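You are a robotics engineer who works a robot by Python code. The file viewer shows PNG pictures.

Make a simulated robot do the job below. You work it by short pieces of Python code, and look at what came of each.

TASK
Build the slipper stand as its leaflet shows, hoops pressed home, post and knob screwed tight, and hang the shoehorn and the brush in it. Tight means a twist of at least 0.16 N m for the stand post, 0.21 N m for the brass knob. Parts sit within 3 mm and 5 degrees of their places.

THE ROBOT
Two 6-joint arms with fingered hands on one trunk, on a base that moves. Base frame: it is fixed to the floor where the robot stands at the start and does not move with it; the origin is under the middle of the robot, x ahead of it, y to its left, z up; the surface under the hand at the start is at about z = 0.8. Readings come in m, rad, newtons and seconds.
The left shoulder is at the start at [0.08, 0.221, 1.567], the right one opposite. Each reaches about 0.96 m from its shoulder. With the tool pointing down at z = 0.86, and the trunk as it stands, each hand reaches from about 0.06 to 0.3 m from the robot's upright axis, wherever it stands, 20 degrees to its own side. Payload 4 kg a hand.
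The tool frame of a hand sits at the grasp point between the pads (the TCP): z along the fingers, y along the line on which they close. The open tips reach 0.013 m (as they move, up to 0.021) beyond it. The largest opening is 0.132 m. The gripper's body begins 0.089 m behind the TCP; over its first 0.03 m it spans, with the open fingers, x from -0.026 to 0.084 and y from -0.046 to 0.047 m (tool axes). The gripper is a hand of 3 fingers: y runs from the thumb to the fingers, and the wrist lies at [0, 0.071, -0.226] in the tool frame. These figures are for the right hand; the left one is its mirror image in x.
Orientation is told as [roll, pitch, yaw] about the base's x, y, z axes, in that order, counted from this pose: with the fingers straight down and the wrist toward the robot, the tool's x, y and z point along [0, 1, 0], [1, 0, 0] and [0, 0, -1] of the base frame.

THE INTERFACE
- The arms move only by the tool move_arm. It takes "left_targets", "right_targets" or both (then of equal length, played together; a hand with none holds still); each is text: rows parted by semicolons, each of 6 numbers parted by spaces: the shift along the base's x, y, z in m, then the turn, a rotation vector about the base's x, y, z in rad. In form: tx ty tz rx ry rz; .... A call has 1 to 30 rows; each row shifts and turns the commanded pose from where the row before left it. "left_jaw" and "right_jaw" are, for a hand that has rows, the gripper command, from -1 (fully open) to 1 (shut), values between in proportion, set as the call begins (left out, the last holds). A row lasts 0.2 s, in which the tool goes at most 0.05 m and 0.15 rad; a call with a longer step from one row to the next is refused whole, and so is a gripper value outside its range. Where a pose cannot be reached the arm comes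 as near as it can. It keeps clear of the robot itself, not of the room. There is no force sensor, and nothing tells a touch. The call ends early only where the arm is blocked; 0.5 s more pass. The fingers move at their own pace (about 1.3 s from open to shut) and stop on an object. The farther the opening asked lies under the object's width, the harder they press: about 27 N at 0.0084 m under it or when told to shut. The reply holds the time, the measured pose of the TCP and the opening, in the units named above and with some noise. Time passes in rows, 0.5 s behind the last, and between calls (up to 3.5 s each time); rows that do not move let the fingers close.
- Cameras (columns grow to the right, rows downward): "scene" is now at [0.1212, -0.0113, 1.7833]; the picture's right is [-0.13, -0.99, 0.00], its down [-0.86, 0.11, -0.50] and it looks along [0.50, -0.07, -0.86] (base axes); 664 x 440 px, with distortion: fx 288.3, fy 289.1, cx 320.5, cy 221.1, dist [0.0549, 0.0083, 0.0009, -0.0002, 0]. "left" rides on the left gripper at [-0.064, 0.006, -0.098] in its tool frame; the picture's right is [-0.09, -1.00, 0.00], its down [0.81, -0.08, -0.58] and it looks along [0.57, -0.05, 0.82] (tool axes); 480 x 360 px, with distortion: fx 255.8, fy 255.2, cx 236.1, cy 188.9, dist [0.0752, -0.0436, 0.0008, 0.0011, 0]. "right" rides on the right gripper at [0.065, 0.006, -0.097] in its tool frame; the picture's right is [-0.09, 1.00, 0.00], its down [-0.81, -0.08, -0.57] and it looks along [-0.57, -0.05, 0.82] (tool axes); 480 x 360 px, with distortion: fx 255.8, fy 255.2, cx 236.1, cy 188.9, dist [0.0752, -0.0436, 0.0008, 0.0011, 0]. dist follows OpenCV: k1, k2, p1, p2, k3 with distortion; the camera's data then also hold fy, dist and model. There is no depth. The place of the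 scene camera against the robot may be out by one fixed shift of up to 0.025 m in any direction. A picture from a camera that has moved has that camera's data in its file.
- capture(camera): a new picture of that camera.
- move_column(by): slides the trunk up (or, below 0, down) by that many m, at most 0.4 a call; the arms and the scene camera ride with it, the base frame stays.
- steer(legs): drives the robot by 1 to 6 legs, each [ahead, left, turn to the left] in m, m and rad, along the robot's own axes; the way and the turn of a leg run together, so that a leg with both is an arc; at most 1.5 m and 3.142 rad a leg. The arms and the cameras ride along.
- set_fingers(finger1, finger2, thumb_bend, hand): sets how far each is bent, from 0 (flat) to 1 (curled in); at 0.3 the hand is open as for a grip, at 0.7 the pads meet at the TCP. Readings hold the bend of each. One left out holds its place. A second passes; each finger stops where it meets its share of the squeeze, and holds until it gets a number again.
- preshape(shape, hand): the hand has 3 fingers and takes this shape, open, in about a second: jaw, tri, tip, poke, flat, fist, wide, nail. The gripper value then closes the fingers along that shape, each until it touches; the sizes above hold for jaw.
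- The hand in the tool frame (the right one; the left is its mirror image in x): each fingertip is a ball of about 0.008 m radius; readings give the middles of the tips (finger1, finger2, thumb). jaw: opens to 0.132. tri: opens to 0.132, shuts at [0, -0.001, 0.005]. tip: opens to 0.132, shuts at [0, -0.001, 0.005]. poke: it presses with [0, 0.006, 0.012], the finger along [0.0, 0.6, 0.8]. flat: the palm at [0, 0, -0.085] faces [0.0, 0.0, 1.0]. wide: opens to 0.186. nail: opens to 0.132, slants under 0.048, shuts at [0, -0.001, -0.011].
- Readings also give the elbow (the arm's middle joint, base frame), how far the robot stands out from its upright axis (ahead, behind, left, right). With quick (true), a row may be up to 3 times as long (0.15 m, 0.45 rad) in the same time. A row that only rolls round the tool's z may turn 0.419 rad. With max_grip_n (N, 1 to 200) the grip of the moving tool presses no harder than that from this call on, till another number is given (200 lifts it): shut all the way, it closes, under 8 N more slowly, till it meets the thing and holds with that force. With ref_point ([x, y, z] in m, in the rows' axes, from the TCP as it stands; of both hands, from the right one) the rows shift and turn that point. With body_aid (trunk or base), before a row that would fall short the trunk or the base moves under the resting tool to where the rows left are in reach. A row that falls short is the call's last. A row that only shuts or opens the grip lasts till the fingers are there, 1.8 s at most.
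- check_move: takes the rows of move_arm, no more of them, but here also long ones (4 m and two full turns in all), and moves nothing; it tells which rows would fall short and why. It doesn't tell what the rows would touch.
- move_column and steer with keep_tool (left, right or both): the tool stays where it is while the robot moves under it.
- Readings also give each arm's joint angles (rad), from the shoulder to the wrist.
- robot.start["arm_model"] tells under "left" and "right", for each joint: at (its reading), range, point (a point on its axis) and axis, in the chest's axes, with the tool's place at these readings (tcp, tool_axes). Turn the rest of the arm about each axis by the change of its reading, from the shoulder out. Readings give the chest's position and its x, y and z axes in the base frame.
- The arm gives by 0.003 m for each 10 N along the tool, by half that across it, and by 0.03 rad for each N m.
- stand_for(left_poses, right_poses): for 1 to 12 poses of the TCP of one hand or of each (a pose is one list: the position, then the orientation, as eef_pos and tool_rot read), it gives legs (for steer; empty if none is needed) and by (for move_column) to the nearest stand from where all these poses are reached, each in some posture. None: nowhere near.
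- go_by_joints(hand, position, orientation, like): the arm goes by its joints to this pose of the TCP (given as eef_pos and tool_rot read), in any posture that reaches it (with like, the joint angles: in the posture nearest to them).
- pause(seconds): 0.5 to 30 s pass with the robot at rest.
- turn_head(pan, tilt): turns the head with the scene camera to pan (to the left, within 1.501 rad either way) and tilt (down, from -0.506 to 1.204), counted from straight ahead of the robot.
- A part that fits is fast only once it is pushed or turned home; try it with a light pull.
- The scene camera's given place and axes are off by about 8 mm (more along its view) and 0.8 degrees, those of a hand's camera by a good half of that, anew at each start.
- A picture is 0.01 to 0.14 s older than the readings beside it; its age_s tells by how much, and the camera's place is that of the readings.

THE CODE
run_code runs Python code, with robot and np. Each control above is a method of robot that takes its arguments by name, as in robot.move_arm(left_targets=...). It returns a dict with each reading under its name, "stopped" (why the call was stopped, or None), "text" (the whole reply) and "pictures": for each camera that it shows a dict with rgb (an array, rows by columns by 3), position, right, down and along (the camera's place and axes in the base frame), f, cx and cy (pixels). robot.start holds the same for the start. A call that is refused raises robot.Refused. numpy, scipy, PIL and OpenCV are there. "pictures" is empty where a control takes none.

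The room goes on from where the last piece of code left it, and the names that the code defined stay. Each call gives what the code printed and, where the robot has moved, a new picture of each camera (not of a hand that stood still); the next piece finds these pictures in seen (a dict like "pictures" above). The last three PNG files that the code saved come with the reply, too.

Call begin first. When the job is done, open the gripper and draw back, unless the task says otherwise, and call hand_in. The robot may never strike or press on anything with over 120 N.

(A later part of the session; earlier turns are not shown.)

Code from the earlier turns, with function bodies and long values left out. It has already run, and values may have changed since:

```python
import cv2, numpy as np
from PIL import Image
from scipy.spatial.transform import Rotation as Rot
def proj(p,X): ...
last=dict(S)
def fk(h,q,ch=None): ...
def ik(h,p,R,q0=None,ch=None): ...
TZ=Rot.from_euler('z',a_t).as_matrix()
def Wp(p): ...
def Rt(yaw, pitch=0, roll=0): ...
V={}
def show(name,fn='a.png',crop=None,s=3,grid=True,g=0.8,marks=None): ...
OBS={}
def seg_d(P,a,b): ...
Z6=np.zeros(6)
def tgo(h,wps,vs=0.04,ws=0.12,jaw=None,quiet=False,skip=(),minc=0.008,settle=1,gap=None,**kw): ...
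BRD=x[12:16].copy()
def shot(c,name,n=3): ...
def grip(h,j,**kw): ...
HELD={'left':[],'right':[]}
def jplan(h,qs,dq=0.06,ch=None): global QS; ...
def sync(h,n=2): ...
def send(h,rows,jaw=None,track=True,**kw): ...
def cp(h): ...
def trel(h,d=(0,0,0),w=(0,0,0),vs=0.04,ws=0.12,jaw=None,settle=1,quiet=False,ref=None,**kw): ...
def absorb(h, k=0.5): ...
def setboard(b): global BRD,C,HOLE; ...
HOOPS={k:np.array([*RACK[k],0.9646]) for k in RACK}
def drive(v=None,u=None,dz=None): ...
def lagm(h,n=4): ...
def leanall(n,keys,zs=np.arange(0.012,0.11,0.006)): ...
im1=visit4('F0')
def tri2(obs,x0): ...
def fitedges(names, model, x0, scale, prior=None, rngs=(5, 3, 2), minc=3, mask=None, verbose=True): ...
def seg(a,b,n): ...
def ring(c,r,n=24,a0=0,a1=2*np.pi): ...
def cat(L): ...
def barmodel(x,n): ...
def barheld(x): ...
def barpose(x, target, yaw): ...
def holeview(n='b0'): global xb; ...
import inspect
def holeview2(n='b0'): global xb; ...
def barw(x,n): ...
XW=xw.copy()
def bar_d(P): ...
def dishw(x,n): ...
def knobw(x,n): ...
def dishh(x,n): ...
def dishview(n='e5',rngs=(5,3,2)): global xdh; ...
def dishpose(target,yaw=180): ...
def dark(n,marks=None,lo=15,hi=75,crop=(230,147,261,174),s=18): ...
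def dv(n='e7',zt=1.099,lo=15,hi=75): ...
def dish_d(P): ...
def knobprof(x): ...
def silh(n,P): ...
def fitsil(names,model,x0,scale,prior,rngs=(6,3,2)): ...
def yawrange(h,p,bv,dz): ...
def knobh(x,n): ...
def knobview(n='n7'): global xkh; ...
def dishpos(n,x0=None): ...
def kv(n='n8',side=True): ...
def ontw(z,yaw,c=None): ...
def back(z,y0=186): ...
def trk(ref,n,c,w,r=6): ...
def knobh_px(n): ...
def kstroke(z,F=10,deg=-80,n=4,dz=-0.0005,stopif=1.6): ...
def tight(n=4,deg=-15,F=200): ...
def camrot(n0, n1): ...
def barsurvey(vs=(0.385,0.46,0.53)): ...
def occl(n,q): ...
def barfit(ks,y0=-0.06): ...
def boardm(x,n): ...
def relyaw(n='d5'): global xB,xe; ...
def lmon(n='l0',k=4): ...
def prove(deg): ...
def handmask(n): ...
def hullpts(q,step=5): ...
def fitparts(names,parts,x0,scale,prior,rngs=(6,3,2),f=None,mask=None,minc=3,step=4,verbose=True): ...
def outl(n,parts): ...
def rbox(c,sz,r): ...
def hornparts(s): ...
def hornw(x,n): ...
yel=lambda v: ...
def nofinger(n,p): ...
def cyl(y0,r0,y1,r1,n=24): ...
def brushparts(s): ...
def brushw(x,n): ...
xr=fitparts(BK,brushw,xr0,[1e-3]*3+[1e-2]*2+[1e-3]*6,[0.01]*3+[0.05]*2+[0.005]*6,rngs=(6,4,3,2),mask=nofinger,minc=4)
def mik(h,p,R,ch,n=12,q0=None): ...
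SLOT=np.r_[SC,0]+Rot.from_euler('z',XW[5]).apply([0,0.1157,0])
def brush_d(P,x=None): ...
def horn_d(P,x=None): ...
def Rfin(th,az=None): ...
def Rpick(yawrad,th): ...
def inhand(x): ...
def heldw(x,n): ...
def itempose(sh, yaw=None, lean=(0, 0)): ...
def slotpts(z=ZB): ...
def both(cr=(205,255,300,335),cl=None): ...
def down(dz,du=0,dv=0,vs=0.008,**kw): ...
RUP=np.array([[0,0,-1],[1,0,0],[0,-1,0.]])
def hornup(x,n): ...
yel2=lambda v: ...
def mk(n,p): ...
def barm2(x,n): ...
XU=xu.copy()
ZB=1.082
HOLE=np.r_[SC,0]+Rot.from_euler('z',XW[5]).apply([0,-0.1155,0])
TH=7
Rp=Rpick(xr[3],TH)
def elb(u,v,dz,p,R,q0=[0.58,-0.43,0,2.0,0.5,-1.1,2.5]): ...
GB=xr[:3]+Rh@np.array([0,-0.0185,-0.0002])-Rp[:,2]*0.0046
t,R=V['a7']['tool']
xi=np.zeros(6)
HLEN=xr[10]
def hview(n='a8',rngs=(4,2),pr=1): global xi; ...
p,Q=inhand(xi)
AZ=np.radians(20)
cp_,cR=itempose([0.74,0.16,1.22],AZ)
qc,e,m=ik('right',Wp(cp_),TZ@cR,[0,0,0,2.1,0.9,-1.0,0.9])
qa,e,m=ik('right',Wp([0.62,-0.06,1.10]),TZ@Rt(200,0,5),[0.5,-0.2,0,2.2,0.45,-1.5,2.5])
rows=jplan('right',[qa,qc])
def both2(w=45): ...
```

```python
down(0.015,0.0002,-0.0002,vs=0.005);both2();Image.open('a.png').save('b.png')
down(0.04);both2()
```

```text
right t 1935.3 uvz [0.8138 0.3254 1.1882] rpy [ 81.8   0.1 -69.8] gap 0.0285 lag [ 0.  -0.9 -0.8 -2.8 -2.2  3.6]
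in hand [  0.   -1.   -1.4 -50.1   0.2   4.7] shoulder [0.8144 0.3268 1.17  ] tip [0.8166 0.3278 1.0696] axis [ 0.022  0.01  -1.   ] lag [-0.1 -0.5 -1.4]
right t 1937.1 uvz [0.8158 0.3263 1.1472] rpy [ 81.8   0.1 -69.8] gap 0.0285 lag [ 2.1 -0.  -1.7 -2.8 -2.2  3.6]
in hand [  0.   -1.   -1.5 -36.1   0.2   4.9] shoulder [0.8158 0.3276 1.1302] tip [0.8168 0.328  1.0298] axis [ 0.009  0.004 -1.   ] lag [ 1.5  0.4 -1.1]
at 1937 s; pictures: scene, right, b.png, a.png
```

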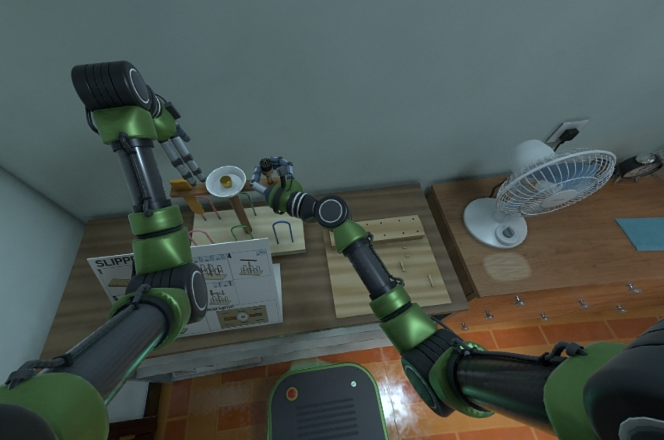

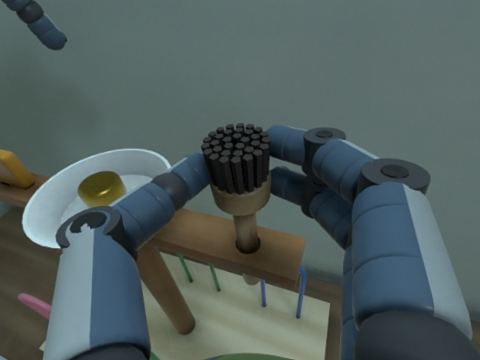

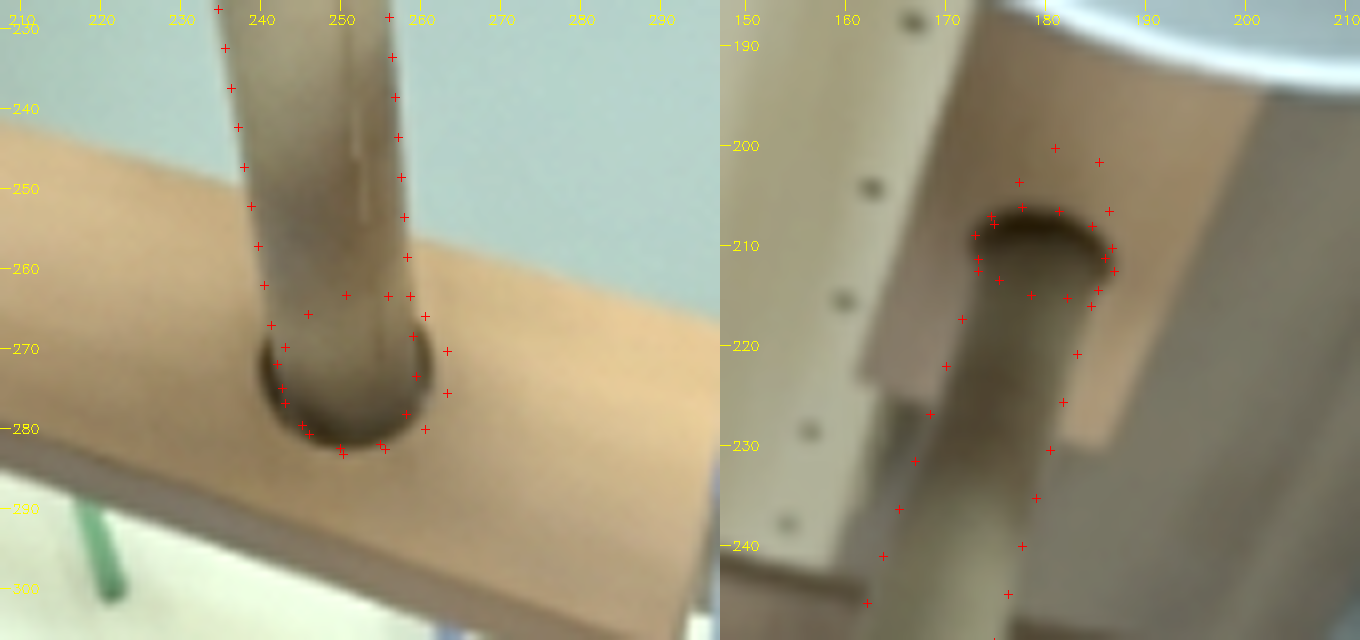

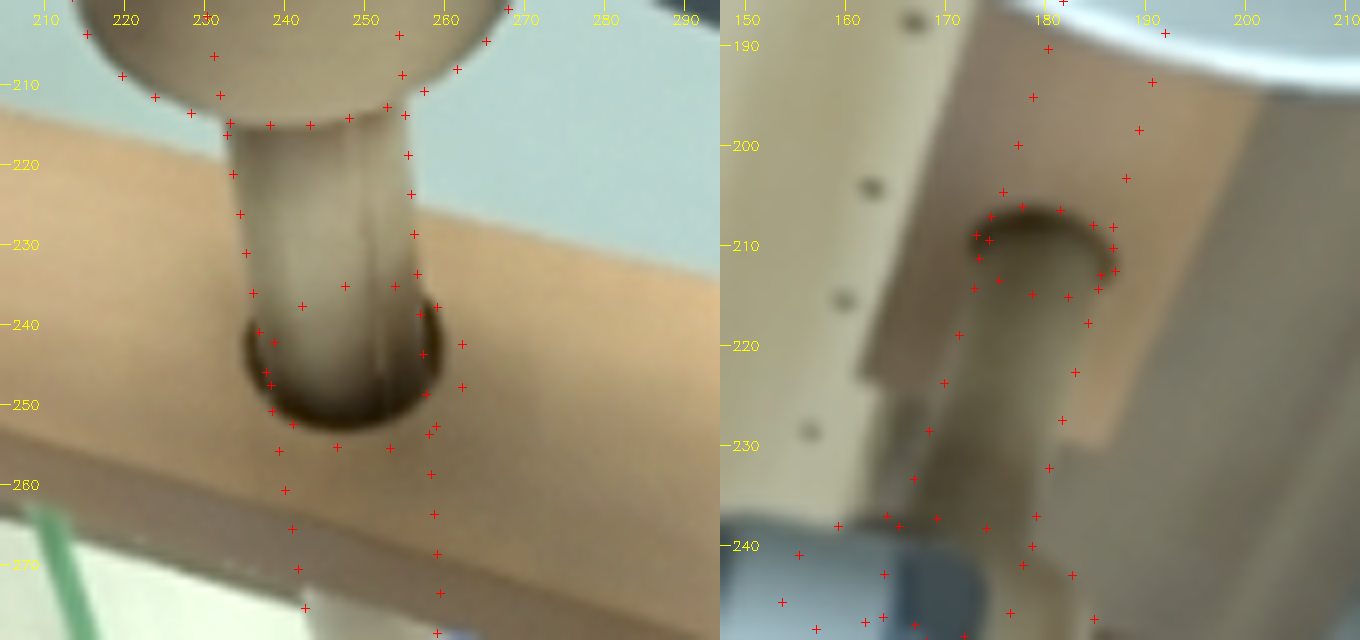

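```python
down(0.038,-0.0003,0);both2();Image.open('a.png').save('b.png')
sh,ax=hview();trel('right',(0,0,-(sh[2]-1.0858)),vs=0.004,settle=3);both2()
```

```text
near {'dish': (np.float64(0.031), 'tmid', 4)}
right t 1938.8 uvz [0.8145 0.325  1.1103] rpy [ 81.9   0.1 -69.8] gap 0.0285 lag [ 1.1 -1.3 -0.6 -1.7 -5.   4.6]
in hand [ -0.   -1.1  -1.5 -39.4   0.3   1.9] shoulder [0.815  0.3263 1.0923] tip [0.8163 0.327  0.9919] axis [ 0.013  0.008 -1.   ] lag [ 0.9 -1.1 -0.9]
in hand [  0.   -1.1  -1.6 -36.9   0.4   7. ] shoulder [0.8149 0.3262 1.0924] tip [0.8161 0.3264 0.992 ] axis [ 0.012  0.002 -1.   ] lag [ 0.9 -1.1 -0.9]
right t 1939.9 uvz [0.8138 0.326  1.1032] rpy [ 81.8   0.2 -69.8] gap 0.0285 lag [ 0.4 -0.4 -1.1 -0.9 -1.5  4.6]
in hand [  0.1  -1.1  -1.6 -39.4   0.4   3.5] shoulder [0.8149 0.3273 1.086 ] tip [0.816  0.328  0.9856] axis [ 0.011  0.007 -1.   ] lag [ 0.9  0.  -0.8]
at 1940 s; pictures: scene, right, b.png, a.png
```

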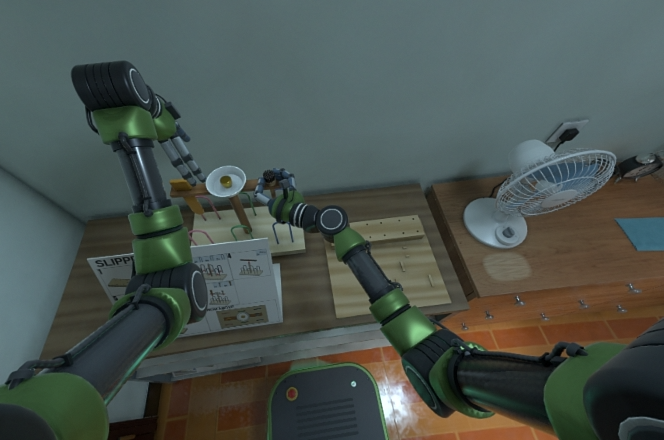

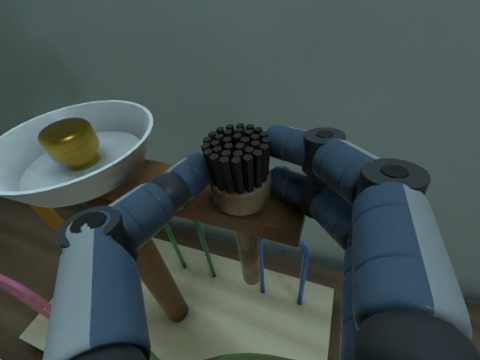

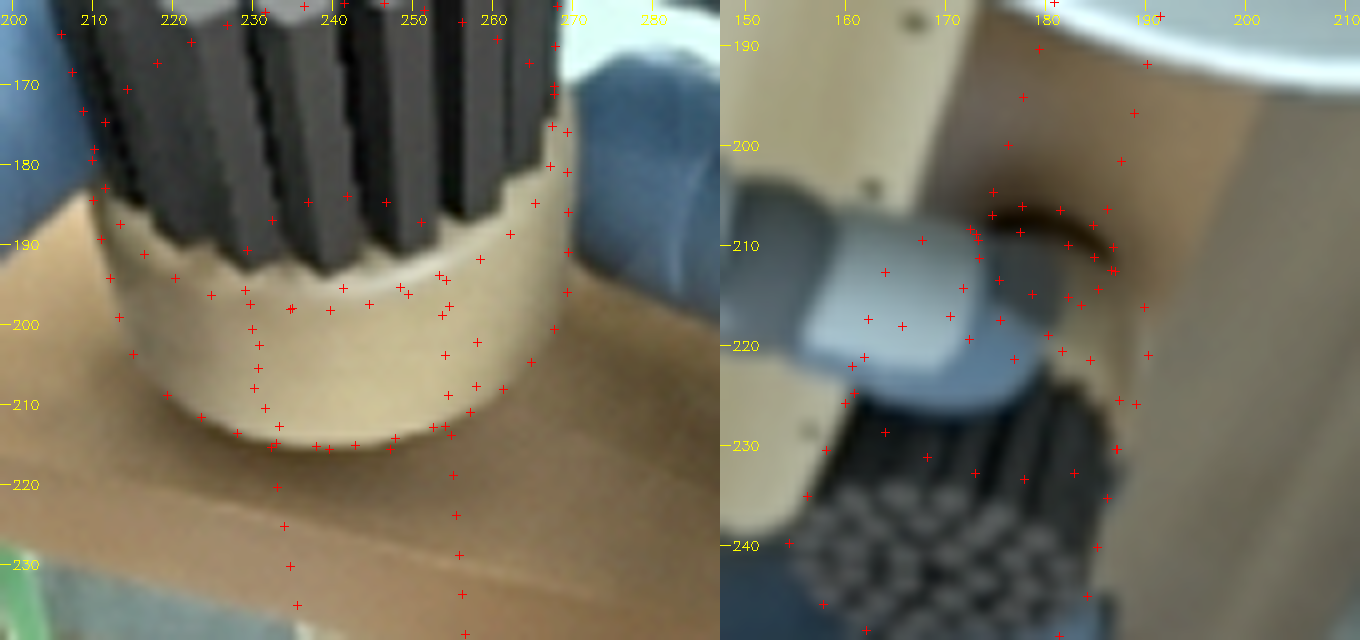

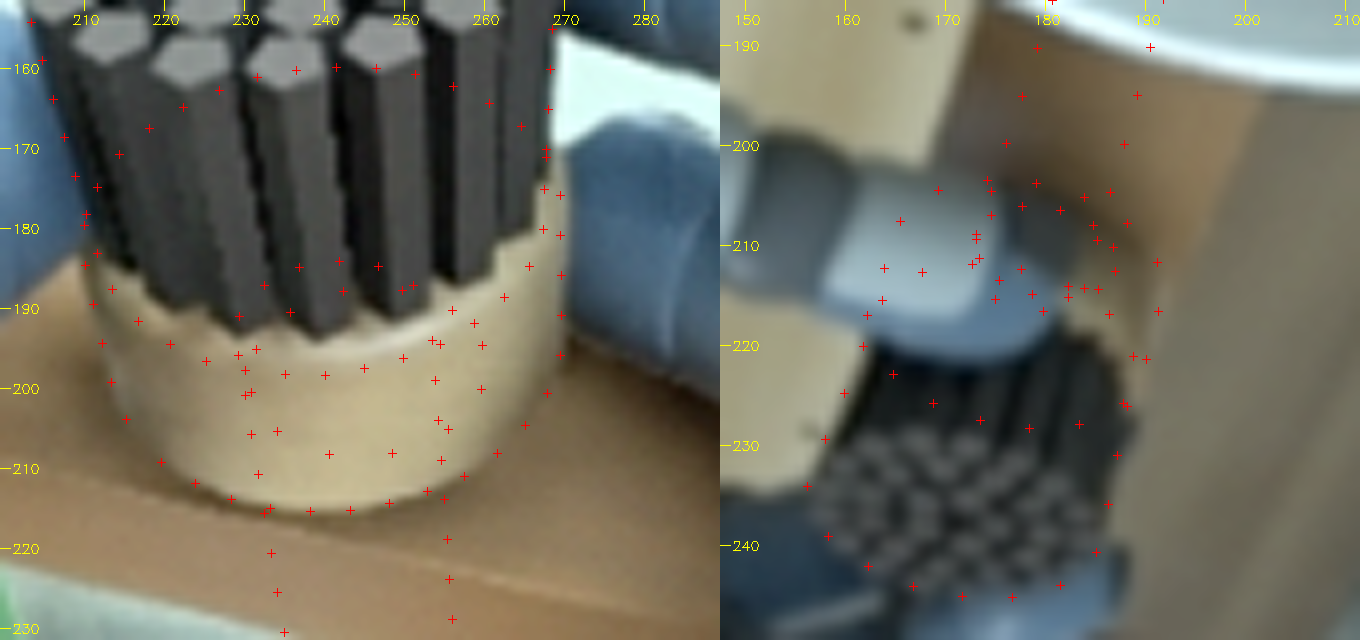

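```python
trel('right',(0,0,-0.0015),settle=3);shot('right','a8',4)
grip('right',0.3);HELD['right']=[];shot('right','a9',4)
p,R=cp('right');b=-R[:,2]*[1,1,0]
tgo('right',[(p+b*0.012+[0,0,0.008],R),(p+b*0.045+[0,0,0.025],R)],vs=0.01,settle=3,skip=('bar',),minc=0.003);shot('right','a10',5);shot('left','l0',6)
Image.fromarray(np.hstack([show(k,None,(170,100,330,320),4) for k in('a8','a9','a10')])).save('a.png');show('l0','b.png',(120,70,290,270),5)
```

```text
right t 1940.8 uvz [0.813  0.325  1.1008] rpy [ 81.9   0.2 -69.9] gap 0.0285 lag [-0.5 -1.3 -2.   0.1 -4.3  2.6]
right t 1943.1 uvz [0.813  0.3248 1.1008] rpy [ 81.9   0.1 -69.9] gap 0.046 lag [-0.4 -1.5 -2.  -1.7 -5.   2.6]
  tips [[0.0125, 0.0294, 0.0051], [-0.0122, 0.0309, 0.0052], [-0.0005, -0.032, 0.004]]
near {'leaf': (np.float64(0.037), 'palm', 0), 'dish': (np.float64(0.027), 'ttip', 0)}
right t 1945.0 uvz [0.7718 0.3111 1.1253] rpy [ 81.9   0.2 -69.8] gap 0.0449 lag [ 0.2  0.  -2.5 -0.2 -3.4  4.6]
at 1945 s; pictures: scene, right, a.png, b.png
```

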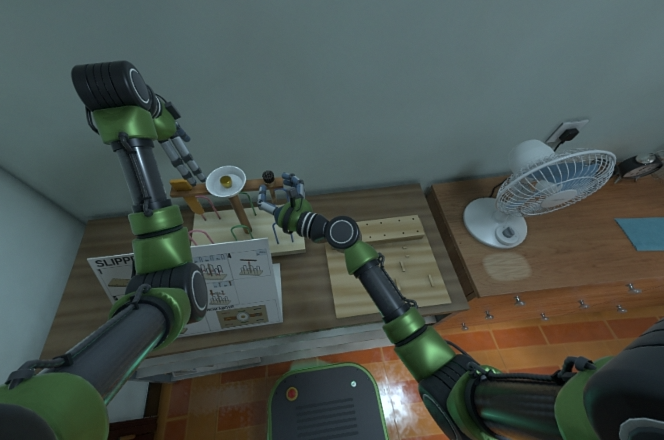

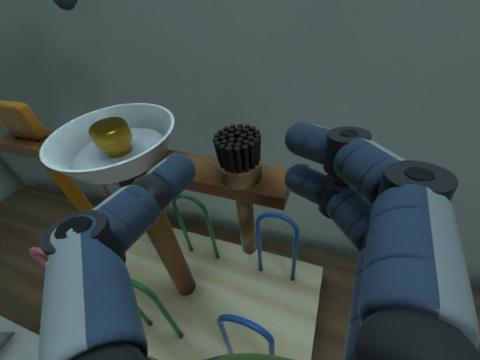

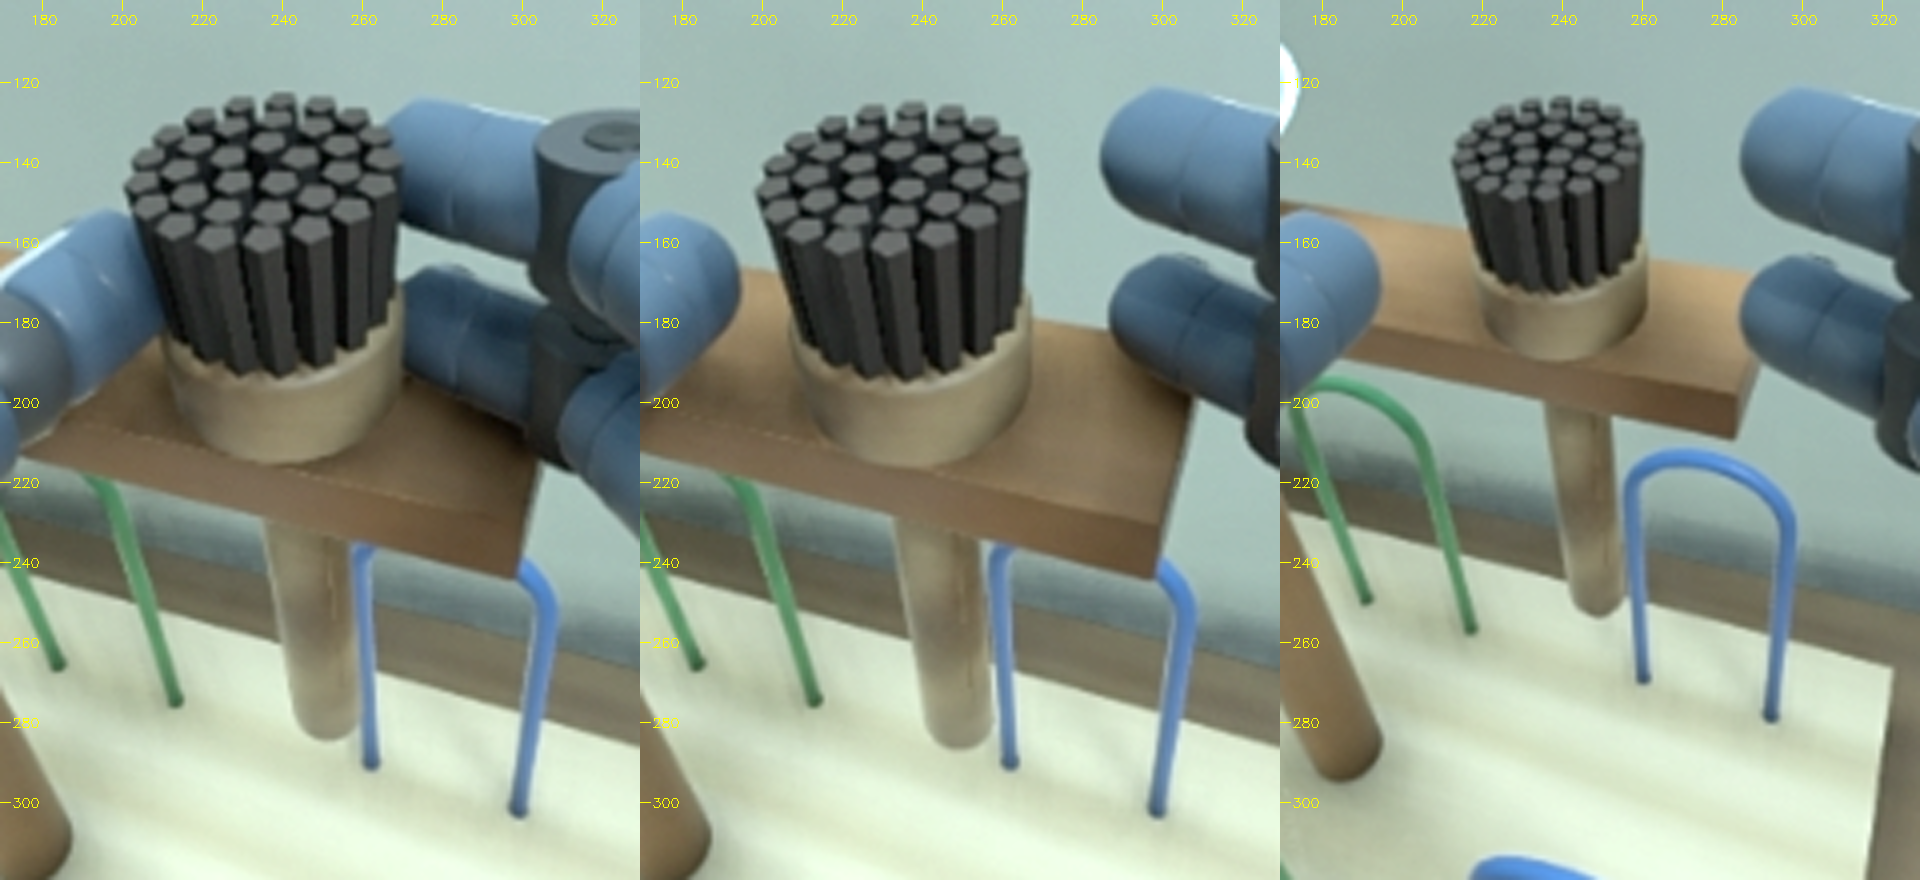

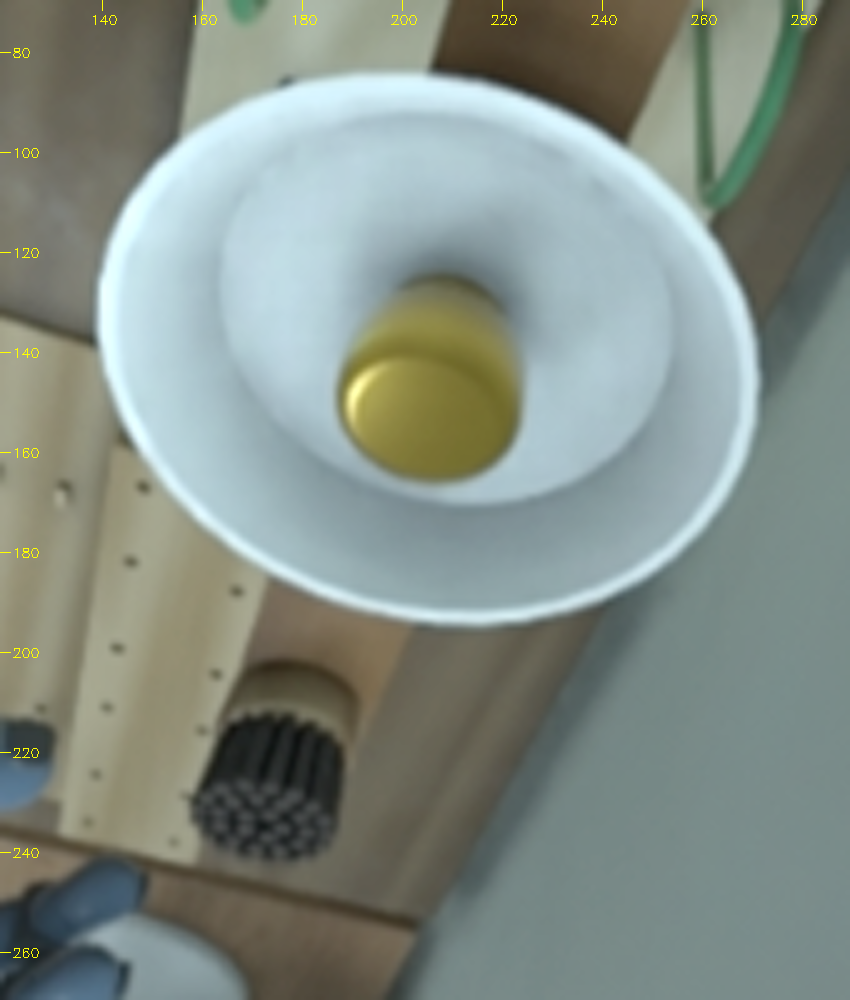

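```python
OBS['brush']=lambda P:np.minimum(seg_d(P,np.r_[HOLE[:2],1.09],np.r_[HOLE[:2],1.11])-0.018,seg_d(P,np.r_[HOLE[:2],0.985],np.r_[HOLE[:2],1.08])-0.007)
p,R=cp('right');tgo('right',[(np.array([0.74,0.29,1.17]),R),(np.array([0.72,0.22,1.2]),R)],settle=3,jaw=-1);shot('right','z0',6)
tgo('left',[(np.array([0.823,0.515,1.17]),Rt(-168,0,0))],settle=3);shot('left','z1',6)
tgo('left',[(np.array([0.823,0.56,1.17]),Rt(-160,0,0))],settle=3);shot('left','z2',6)
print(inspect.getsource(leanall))
Image.fromarray(np.hstack([show(k,None,s=2) for k in('z1','z2')])).save('a.png');show('z0','b.png',s=2.5)
```

```text
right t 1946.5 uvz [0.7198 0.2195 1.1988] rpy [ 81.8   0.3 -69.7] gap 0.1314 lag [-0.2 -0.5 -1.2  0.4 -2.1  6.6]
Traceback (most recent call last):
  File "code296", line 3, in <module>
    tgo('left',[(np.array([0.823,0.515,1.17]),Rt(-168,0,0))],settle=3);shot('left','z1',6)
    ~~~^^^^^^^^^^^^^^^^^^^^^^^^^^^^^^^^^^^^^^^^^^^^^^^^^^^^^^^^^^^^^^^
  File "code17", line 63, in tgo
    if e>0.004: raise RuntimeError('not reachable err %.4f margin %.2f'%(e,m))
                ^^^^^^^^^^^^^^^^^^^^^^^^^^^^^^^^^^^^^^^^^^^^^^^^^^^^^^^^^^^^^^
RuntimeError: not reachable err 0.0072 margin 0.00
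at 1947 s; pictures: scene, right
```

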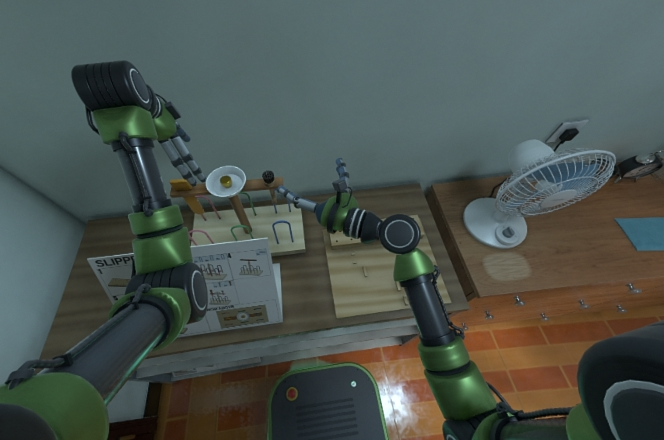

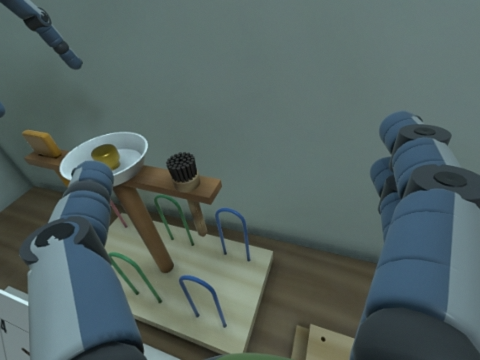

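```python
tgo('left',[(np.array([0.835,0.525,1.18]),Rt(-155,0,0))],settle=3);shot('left','z1',6)
tgo('left',[(np.array([0.835,0.60,1.18]),Rt(-145,0,0))],settle=3);shot('left','z2',6)
Image.fromarray(np.hstack([show(k,None,s=2) for k in('z1','z2')])).save('a.png')
```

```text
left t 1947.8 uvz [0.8341 0.523  1.1797] rpy [   0.1   -0.1 -154.9] gap 0.1308 lag [-0.9 -2.  -0.3 -2.7  1.   1.5]
left t 1949.0 uvz [0.8345 0.5973 1.182 ] rpy [  -0.3    0.1 -145. ] gap 0.1308 lag [-0.5 -2.7  2.   5.3  1.2  0. ]
at 1949 s; pictures: scene, left, a.png
```

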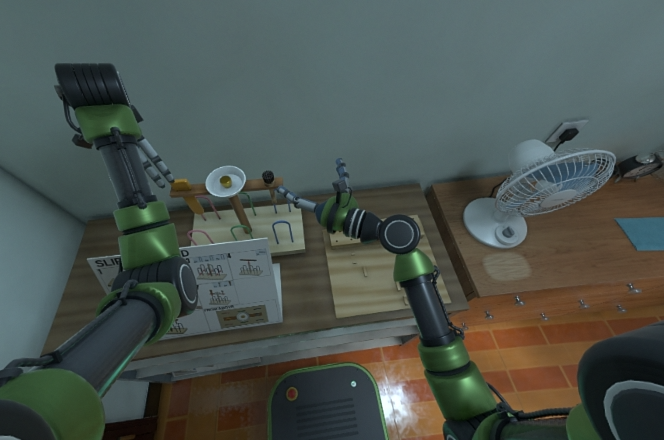

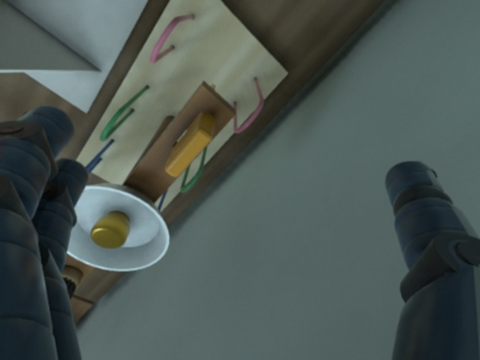

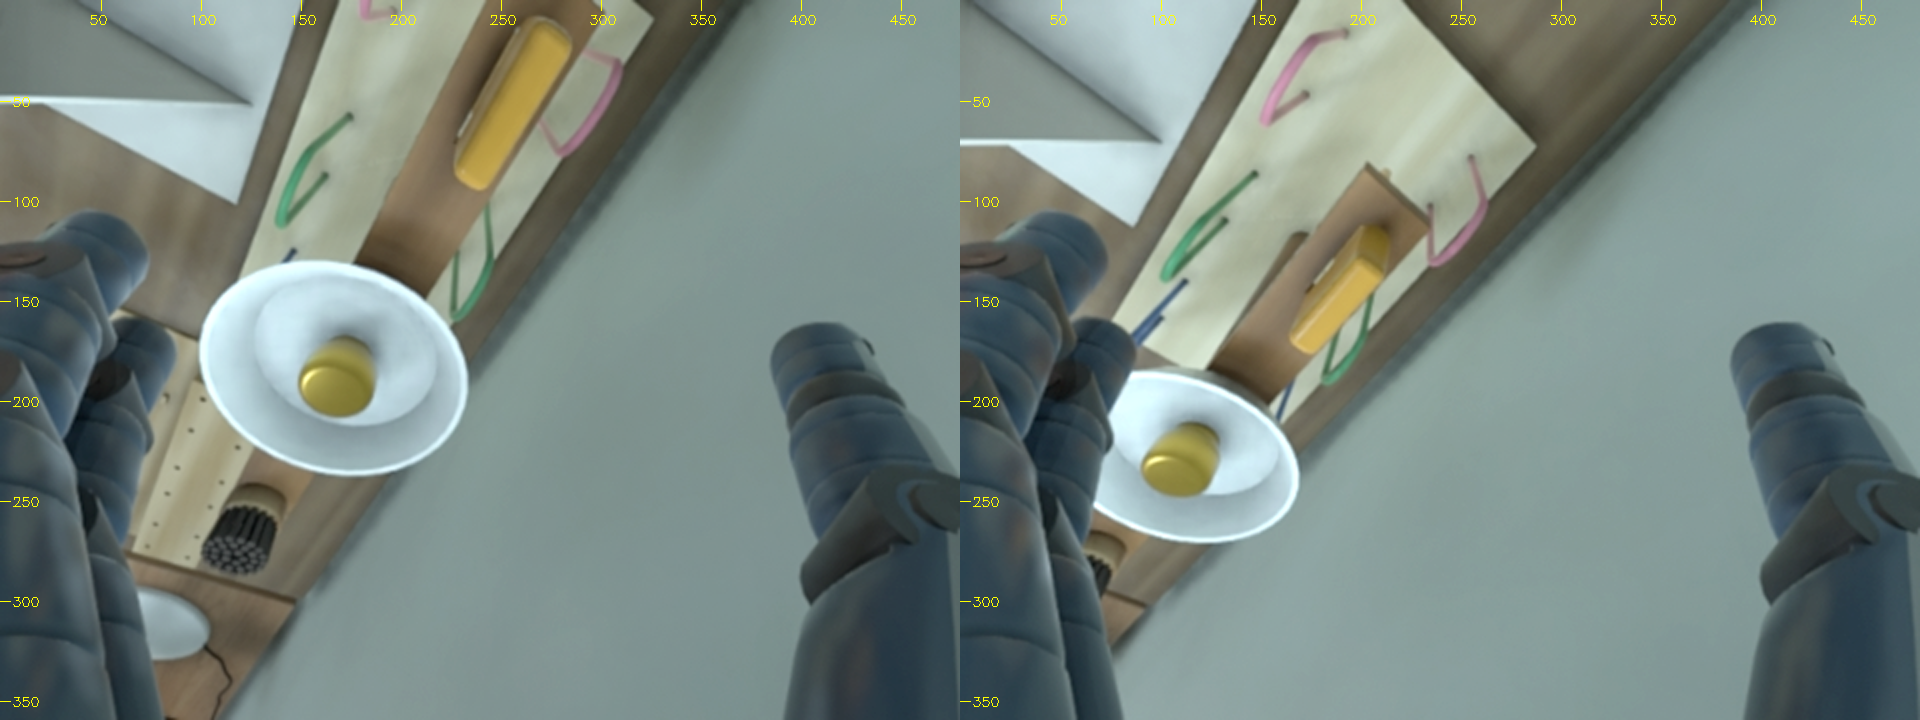

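```python
RH=HOLE.copy()
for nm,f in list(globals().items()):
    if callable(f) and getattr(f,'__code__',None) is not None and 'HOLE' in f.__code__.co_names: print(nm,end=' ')
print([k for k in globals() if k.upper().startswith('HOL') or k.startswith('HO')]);print(HOOPS,BRD)
def headup(x,n):
    R=Rot.from_rotvec([0,0,x[3]]).as_matrix()@RUP;return [x[:3]+rbox([0,-0.0174,0],[x[4],0.0348,x[5]],0.003)@R.T]
xu2=fitparts(['z1','z2'],headup,np.r_[XU[:2],1.083,XW[5],0.0427,0.0103],[1e-3]*3+[1e-2,1e-3,1e-3],[0.005,0.005,0.002,0.05,0.001,0.002],rngs=(5,3,2));print('head',xu2)
def barm3(x,n):
    Rb=Rot.from_euler('z',x[3]).as_matrix();w=0.01625
    P,T=cat([seg([w,0.065,0],[w,0.148,0],20),seg([-w,0.065,0],[-w,0.148,0],20),seg([-0.014,0.1508,0],[0.014,0.1508,0],6)])
    return x[:3]+(P-[0,0.1157,0])@Rb.T,T@Rb.T
xs2,O=fitedges(['z1','z2'],barm3,np.r_[SLOT[:2],ZB,XW[5]],[1e-3]*3+[1e-2],prior=[0.004,0.004,0.001,0.02]);print('slot',xs2,'diff mm',((xu2[:3]-xs2[:3])*1000).round(1))
def slotc(x): return np.array([x[:3]+Rot.from_euler('z',x[3]).apply([a*0.0045,b*0.0187,0]) for a in(-1,1) for b in(-1,0,1)])
Image.fromarray(np.hstack([show(k,None,c,8,marks=np.vstack([outl(k,headup(xu2,k)),proj(V[k],barm3(xs2,k)[0]),proj(V[k],slotc(xs2))])) for k,c in(('z1',(200,0,310,115)),('z2',(140,70,250,185)))])).save('a.png')
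```

```text
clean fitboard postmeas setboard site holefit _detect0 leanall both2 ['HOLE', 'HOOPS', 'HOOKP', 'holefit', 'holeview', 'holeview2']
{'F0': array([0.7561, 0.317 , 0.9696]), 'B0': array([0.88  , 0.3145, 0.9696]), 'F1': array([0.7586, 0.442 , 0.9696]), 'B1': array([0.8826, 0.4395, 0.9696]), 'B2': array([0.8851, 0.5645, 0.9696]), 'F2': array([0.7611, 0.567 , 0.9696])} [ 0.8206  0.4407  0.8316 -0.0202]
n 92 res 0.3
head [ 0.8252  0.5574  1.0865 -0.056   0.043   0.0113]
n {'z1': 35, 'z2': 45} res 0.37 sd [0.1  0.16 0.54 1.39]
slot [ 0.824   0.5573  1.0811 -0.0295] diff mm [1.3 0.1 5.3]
at 1949 s; pictures: a.png
```

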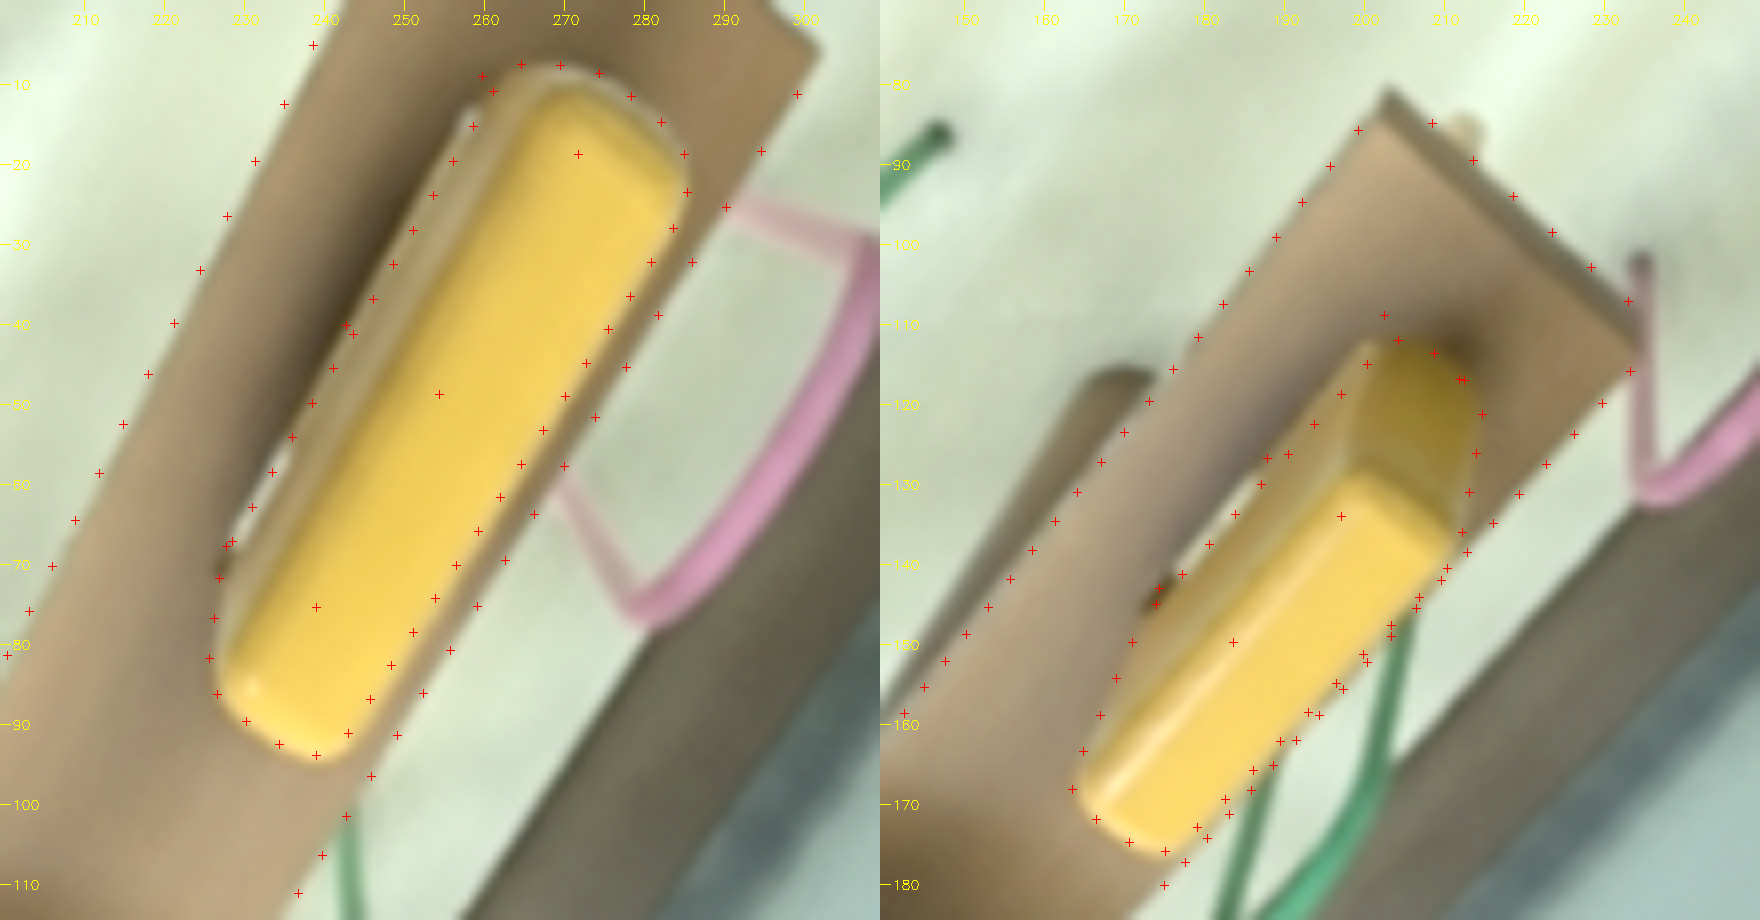

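```python
p,R=cp('right');tgo('right',[(np.array([0.68,0.10,1.2]),R)],settle=1)
tgo('left',[(np.array([0.825,0.50,1.21]),Rt(-155,0,0))],settle=1)
drive(v=0.48,dz=-0.08)
YL=-180+np.degrees(XW[5])
tgo('left',[(np.array([0.823,0.60,1.17]),Rt(-165)),(np.array([0.823,0.558,1.165]),Rt(YL))],settle=3,jaw=0.5);print(last['left_joint angles'],absorb('left',0.7))
shot('left','z3',6);show('z3','a.png',s=2)
```

```text
right t 1950.4 uvz [0.6804 0.0982 1.1988] rpy [ 81.9   0.3 -69.7] gap 0.1314 lag [ 0.3 -1.8 -1.2  1.7 -2.7  6.6]
left t 1951.7 uvz [0.8247 0.4983 1.2115] rpy [   0.1    0.  -155.2] gap 0.1308 lag [-0.3 -1.7  1.5 -0.9 -0.4 -3.5]
base [0.1819 0.4819 1.488 ] heading -0.37
left t 1958.8 uvz [0.8212 0.5575 1.1654] rpy [ -0.1  -0.1 178.3] gap 0.0317 lag [-1.8 -0.5  0.4  2.   1.9 -1.4]
[-0.278, 0.559, 0.0, 1.749, -0.166, -1.625, -2.955] [-0.9056 -0.9746  0.625   2.066   1.9727 -0.903 ]
at 1959 s; pictures: scene, right, left, a.png
```

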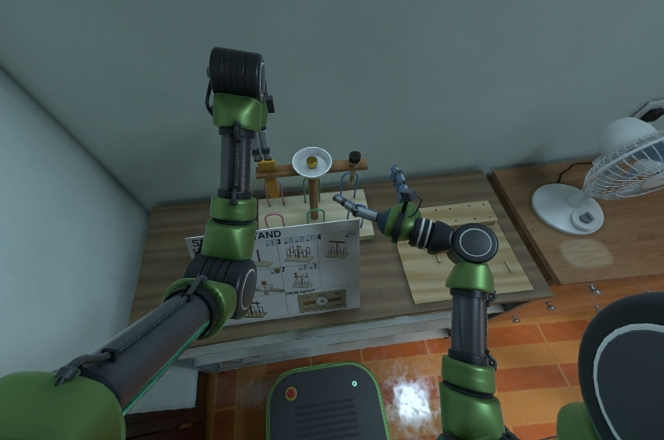

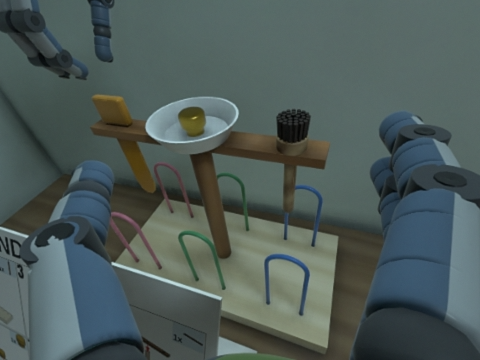

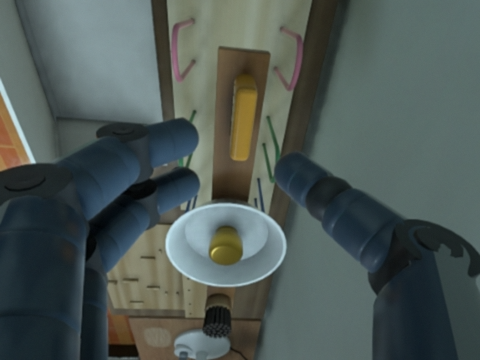

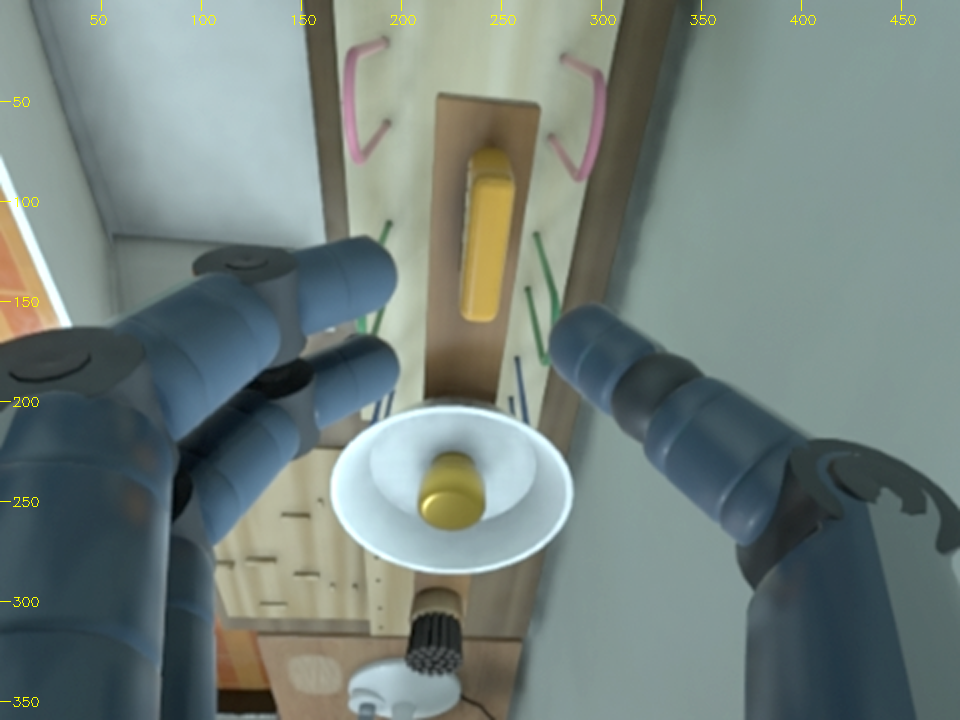

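```python
setboard(BRD)
def offs(n='z4'):
    global xu2,xs2
    shot('left',n,6)
    fm=lambda n,p: not(p[0]<222 and p[1]>115) and not(p[0]>252 and p[1]>148)
    f=lambda x,n:headup(np.r_[x[:2],1.0835,x[2],0.043,0.0113],n)
    x=fitparts([n],f,xu2[[0,1,3]],[1e-3,1e-3,1e-2],[0.005,0.005,0.05],rngs=(6,3,2),verbose=False);xu2[[0,1,3]]=x
    def bm(x,n):
        Rb=Rot.from_euler('z',x[2]).as_matrix();w=0.01625
        P,T=cat([seg([w,0.125,0],[w,0.149,0],10),seg([-w,0.135,0],[-w,0.149,0],8),seg([w,0.06,0],[w,0.085,0],8),seg([-w,0.06,0],[-w,0.08,0],8)])
        return np.r_[x[:2],1.082]+(P-[0,0.1157,0])@Rb.T,T@Rb.T
    y,O=fitedges([n],bm,xs2[[0,1,3]],[1e-3,1e-3,1e-2],prior=[0.004,0.0005,0.02],verbose=False);xs2[[0,1,3]]=y
    print('head',x,'slot',y,'du mm %.1f dv %.1f dyaw %.1f'%((x[0]-y[0])*1000,(x[1]-y[1])*1000,np.degrees(x[2]-y[2])),'tool',V[n]['tool'][0])
    return show(n,None,(170,80,310,240),5,marks=np.vstack([outl(n,f(x,n)),proj(V[n],bm(y,n)[0])]))
tgo('left',[(np.array([0.8248,0.558,1.135]),Rt(YL))],vs=0.015,settle=3,skip=('horn',));im0=offs()
tgo('left',[(np.array([xu2[0]-0.0003,0.558,1.106]),Rt(YL))],vs=0.01,settle=3,skip=('horn',),minc=0.004);im1=offs()
Image.fromarray(np.hstack([im0,im1])).save('a.png')
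```

```text
Traceback (most recent call last):
  File "code300", line 15, in <module>
    tgo('left',[(np.array([0.8248,0.558,1.135]),Rt(YL))],vs=0.015,settle=3,skip=('horn',));im0=offs()
    ~~~^^^^^^^^^^^^^^^^^^^^^^^^^^^^^^^^^^^^^^^^^^^^^^^^^^^^^^^^^^^^^^^^^^^^^^^^^^^^^^^^^^^
  File "code17", line 64, in tgo
    cl=clear(h,QS,skip=skip,gap=gap)
  File "code17", line 44, in clear
    ds={n:f(Pp)-rr for n,f in OBS.items() if n not in skip}
          ~^^^^
  File "code296", line 1, in <lambda>
    OBS['brush']=lambda P:np.minimum(seg_d(P,np.r_[HOLE[:2],1.09],np.r_[HOLE[:2],1.11])-0.018,seg_d(P,np.r_[HOLE[:2],0.985],np.r_[HOLE[:2],1.08])-0.007)
                                                   ~~~~^^^^
KeyError: slice(None, 2, None)
at 1959 s; pictures: none, as the robot has not moved
```

```python
OBS['brush']=lambda P:np.minimum(seg_d(P,np.r_[RH[:2],1.09],np.r_[RH[:2],1.11])-0.018,seg_d(P,np.r_[RH[:2],0.985],np.r_[RH[:2],1.08])-0.007)
tgo('left',[(np.array([0.8248,0.558,1.135]),Rt(YL))],vs=0.015,settle=3,skip=('horn',));im0=offs()
tgo('left',[(np.array([xu2[0]-0.0003,0.558,1.106]),Rt(YL))],vs=0.01,settle=3,skip=('horn',),minc=0.004);im1=offs()
Image.fromarray(np.hstack([im0,im1])).save('a.png')
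```

```text
left t 1960.1 uvz [0.8244 0.5594 1.1342] rpy [ -0.1  -0.1 178.3] gap 0.0317 lag [-0.4  1.4 -0.8  2.   1.9 -1.4]
head [ 0.8252  0.5573 -0.0897] slot [ 0.8235  0.5573 -0.0323] du mm 1.7 dv 0.0 dyaw -3.3 tool [0.825  0.559  1.1345]
near {'bar': (np.float64(0.013), 'ftip', 2)}
left t 1961.4 uvz [0.8245 0.5599 1.1051] rpy [ -0.1  -0.1 178.3] gap 0.0317 lag [-0.4  1.8 -0.9  2.   1.9 -1.4]
head [ 0.8251  0.5587 -0.0577] slot [ 0.8233  0.5573 -0.0304] du mm 1.8 dv 1.4 dyaw -1.6 tool [0.8251 0.5594 1.1051]
at 1961 s; pictures: scene, left, a.png
```

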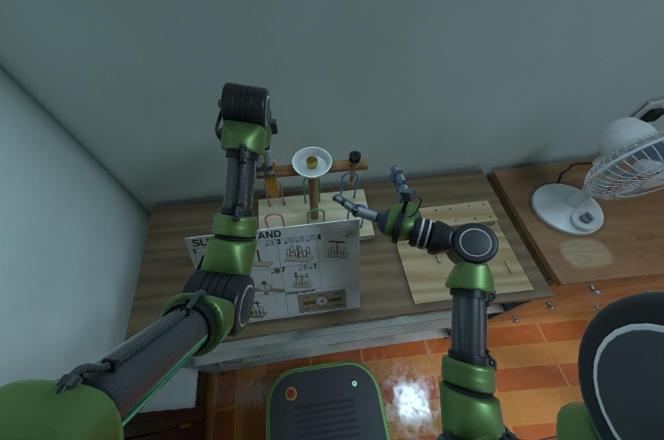

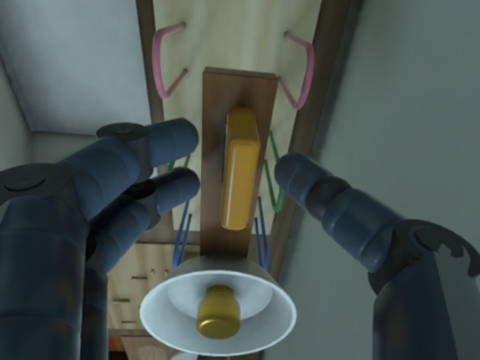

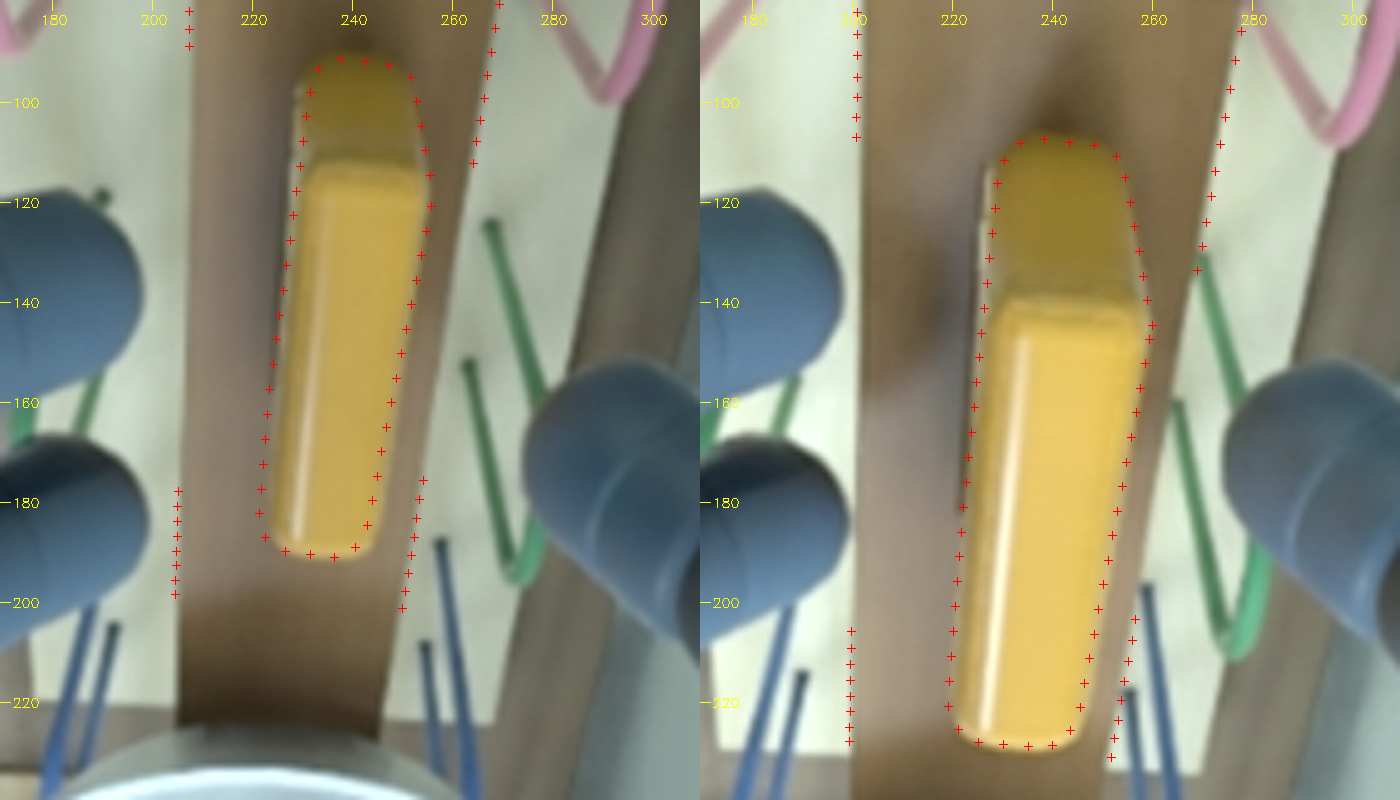

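```python
grip('left',1,max_grip_n=8);im0=offs()
Image.fromarray(im0).save('a.png')
```

```text
left t 1963.4 uvz [0.8245 0.5599 1.1052] rpy [ -0.1  -0.1 178.3] gap 0.0074 lag [-0.4  1.8 -0.8  2.   1.9 -1.4]
  tips [[-0.0123, 0.0127, 0.0052], [0.0115, 0.0112, 0.0058], [-0.0001, -0.013, 0.0039]]
head [ 0.8248  0.5587 -0.0322] slot [ 0.8234  0.5573 -0.0311] du mm 1.4 dv 1.4 dyaw -0.1 tool [0.8252 0.5594 1.1052]
at 1963 s; pictures: scene, left, a.png
```

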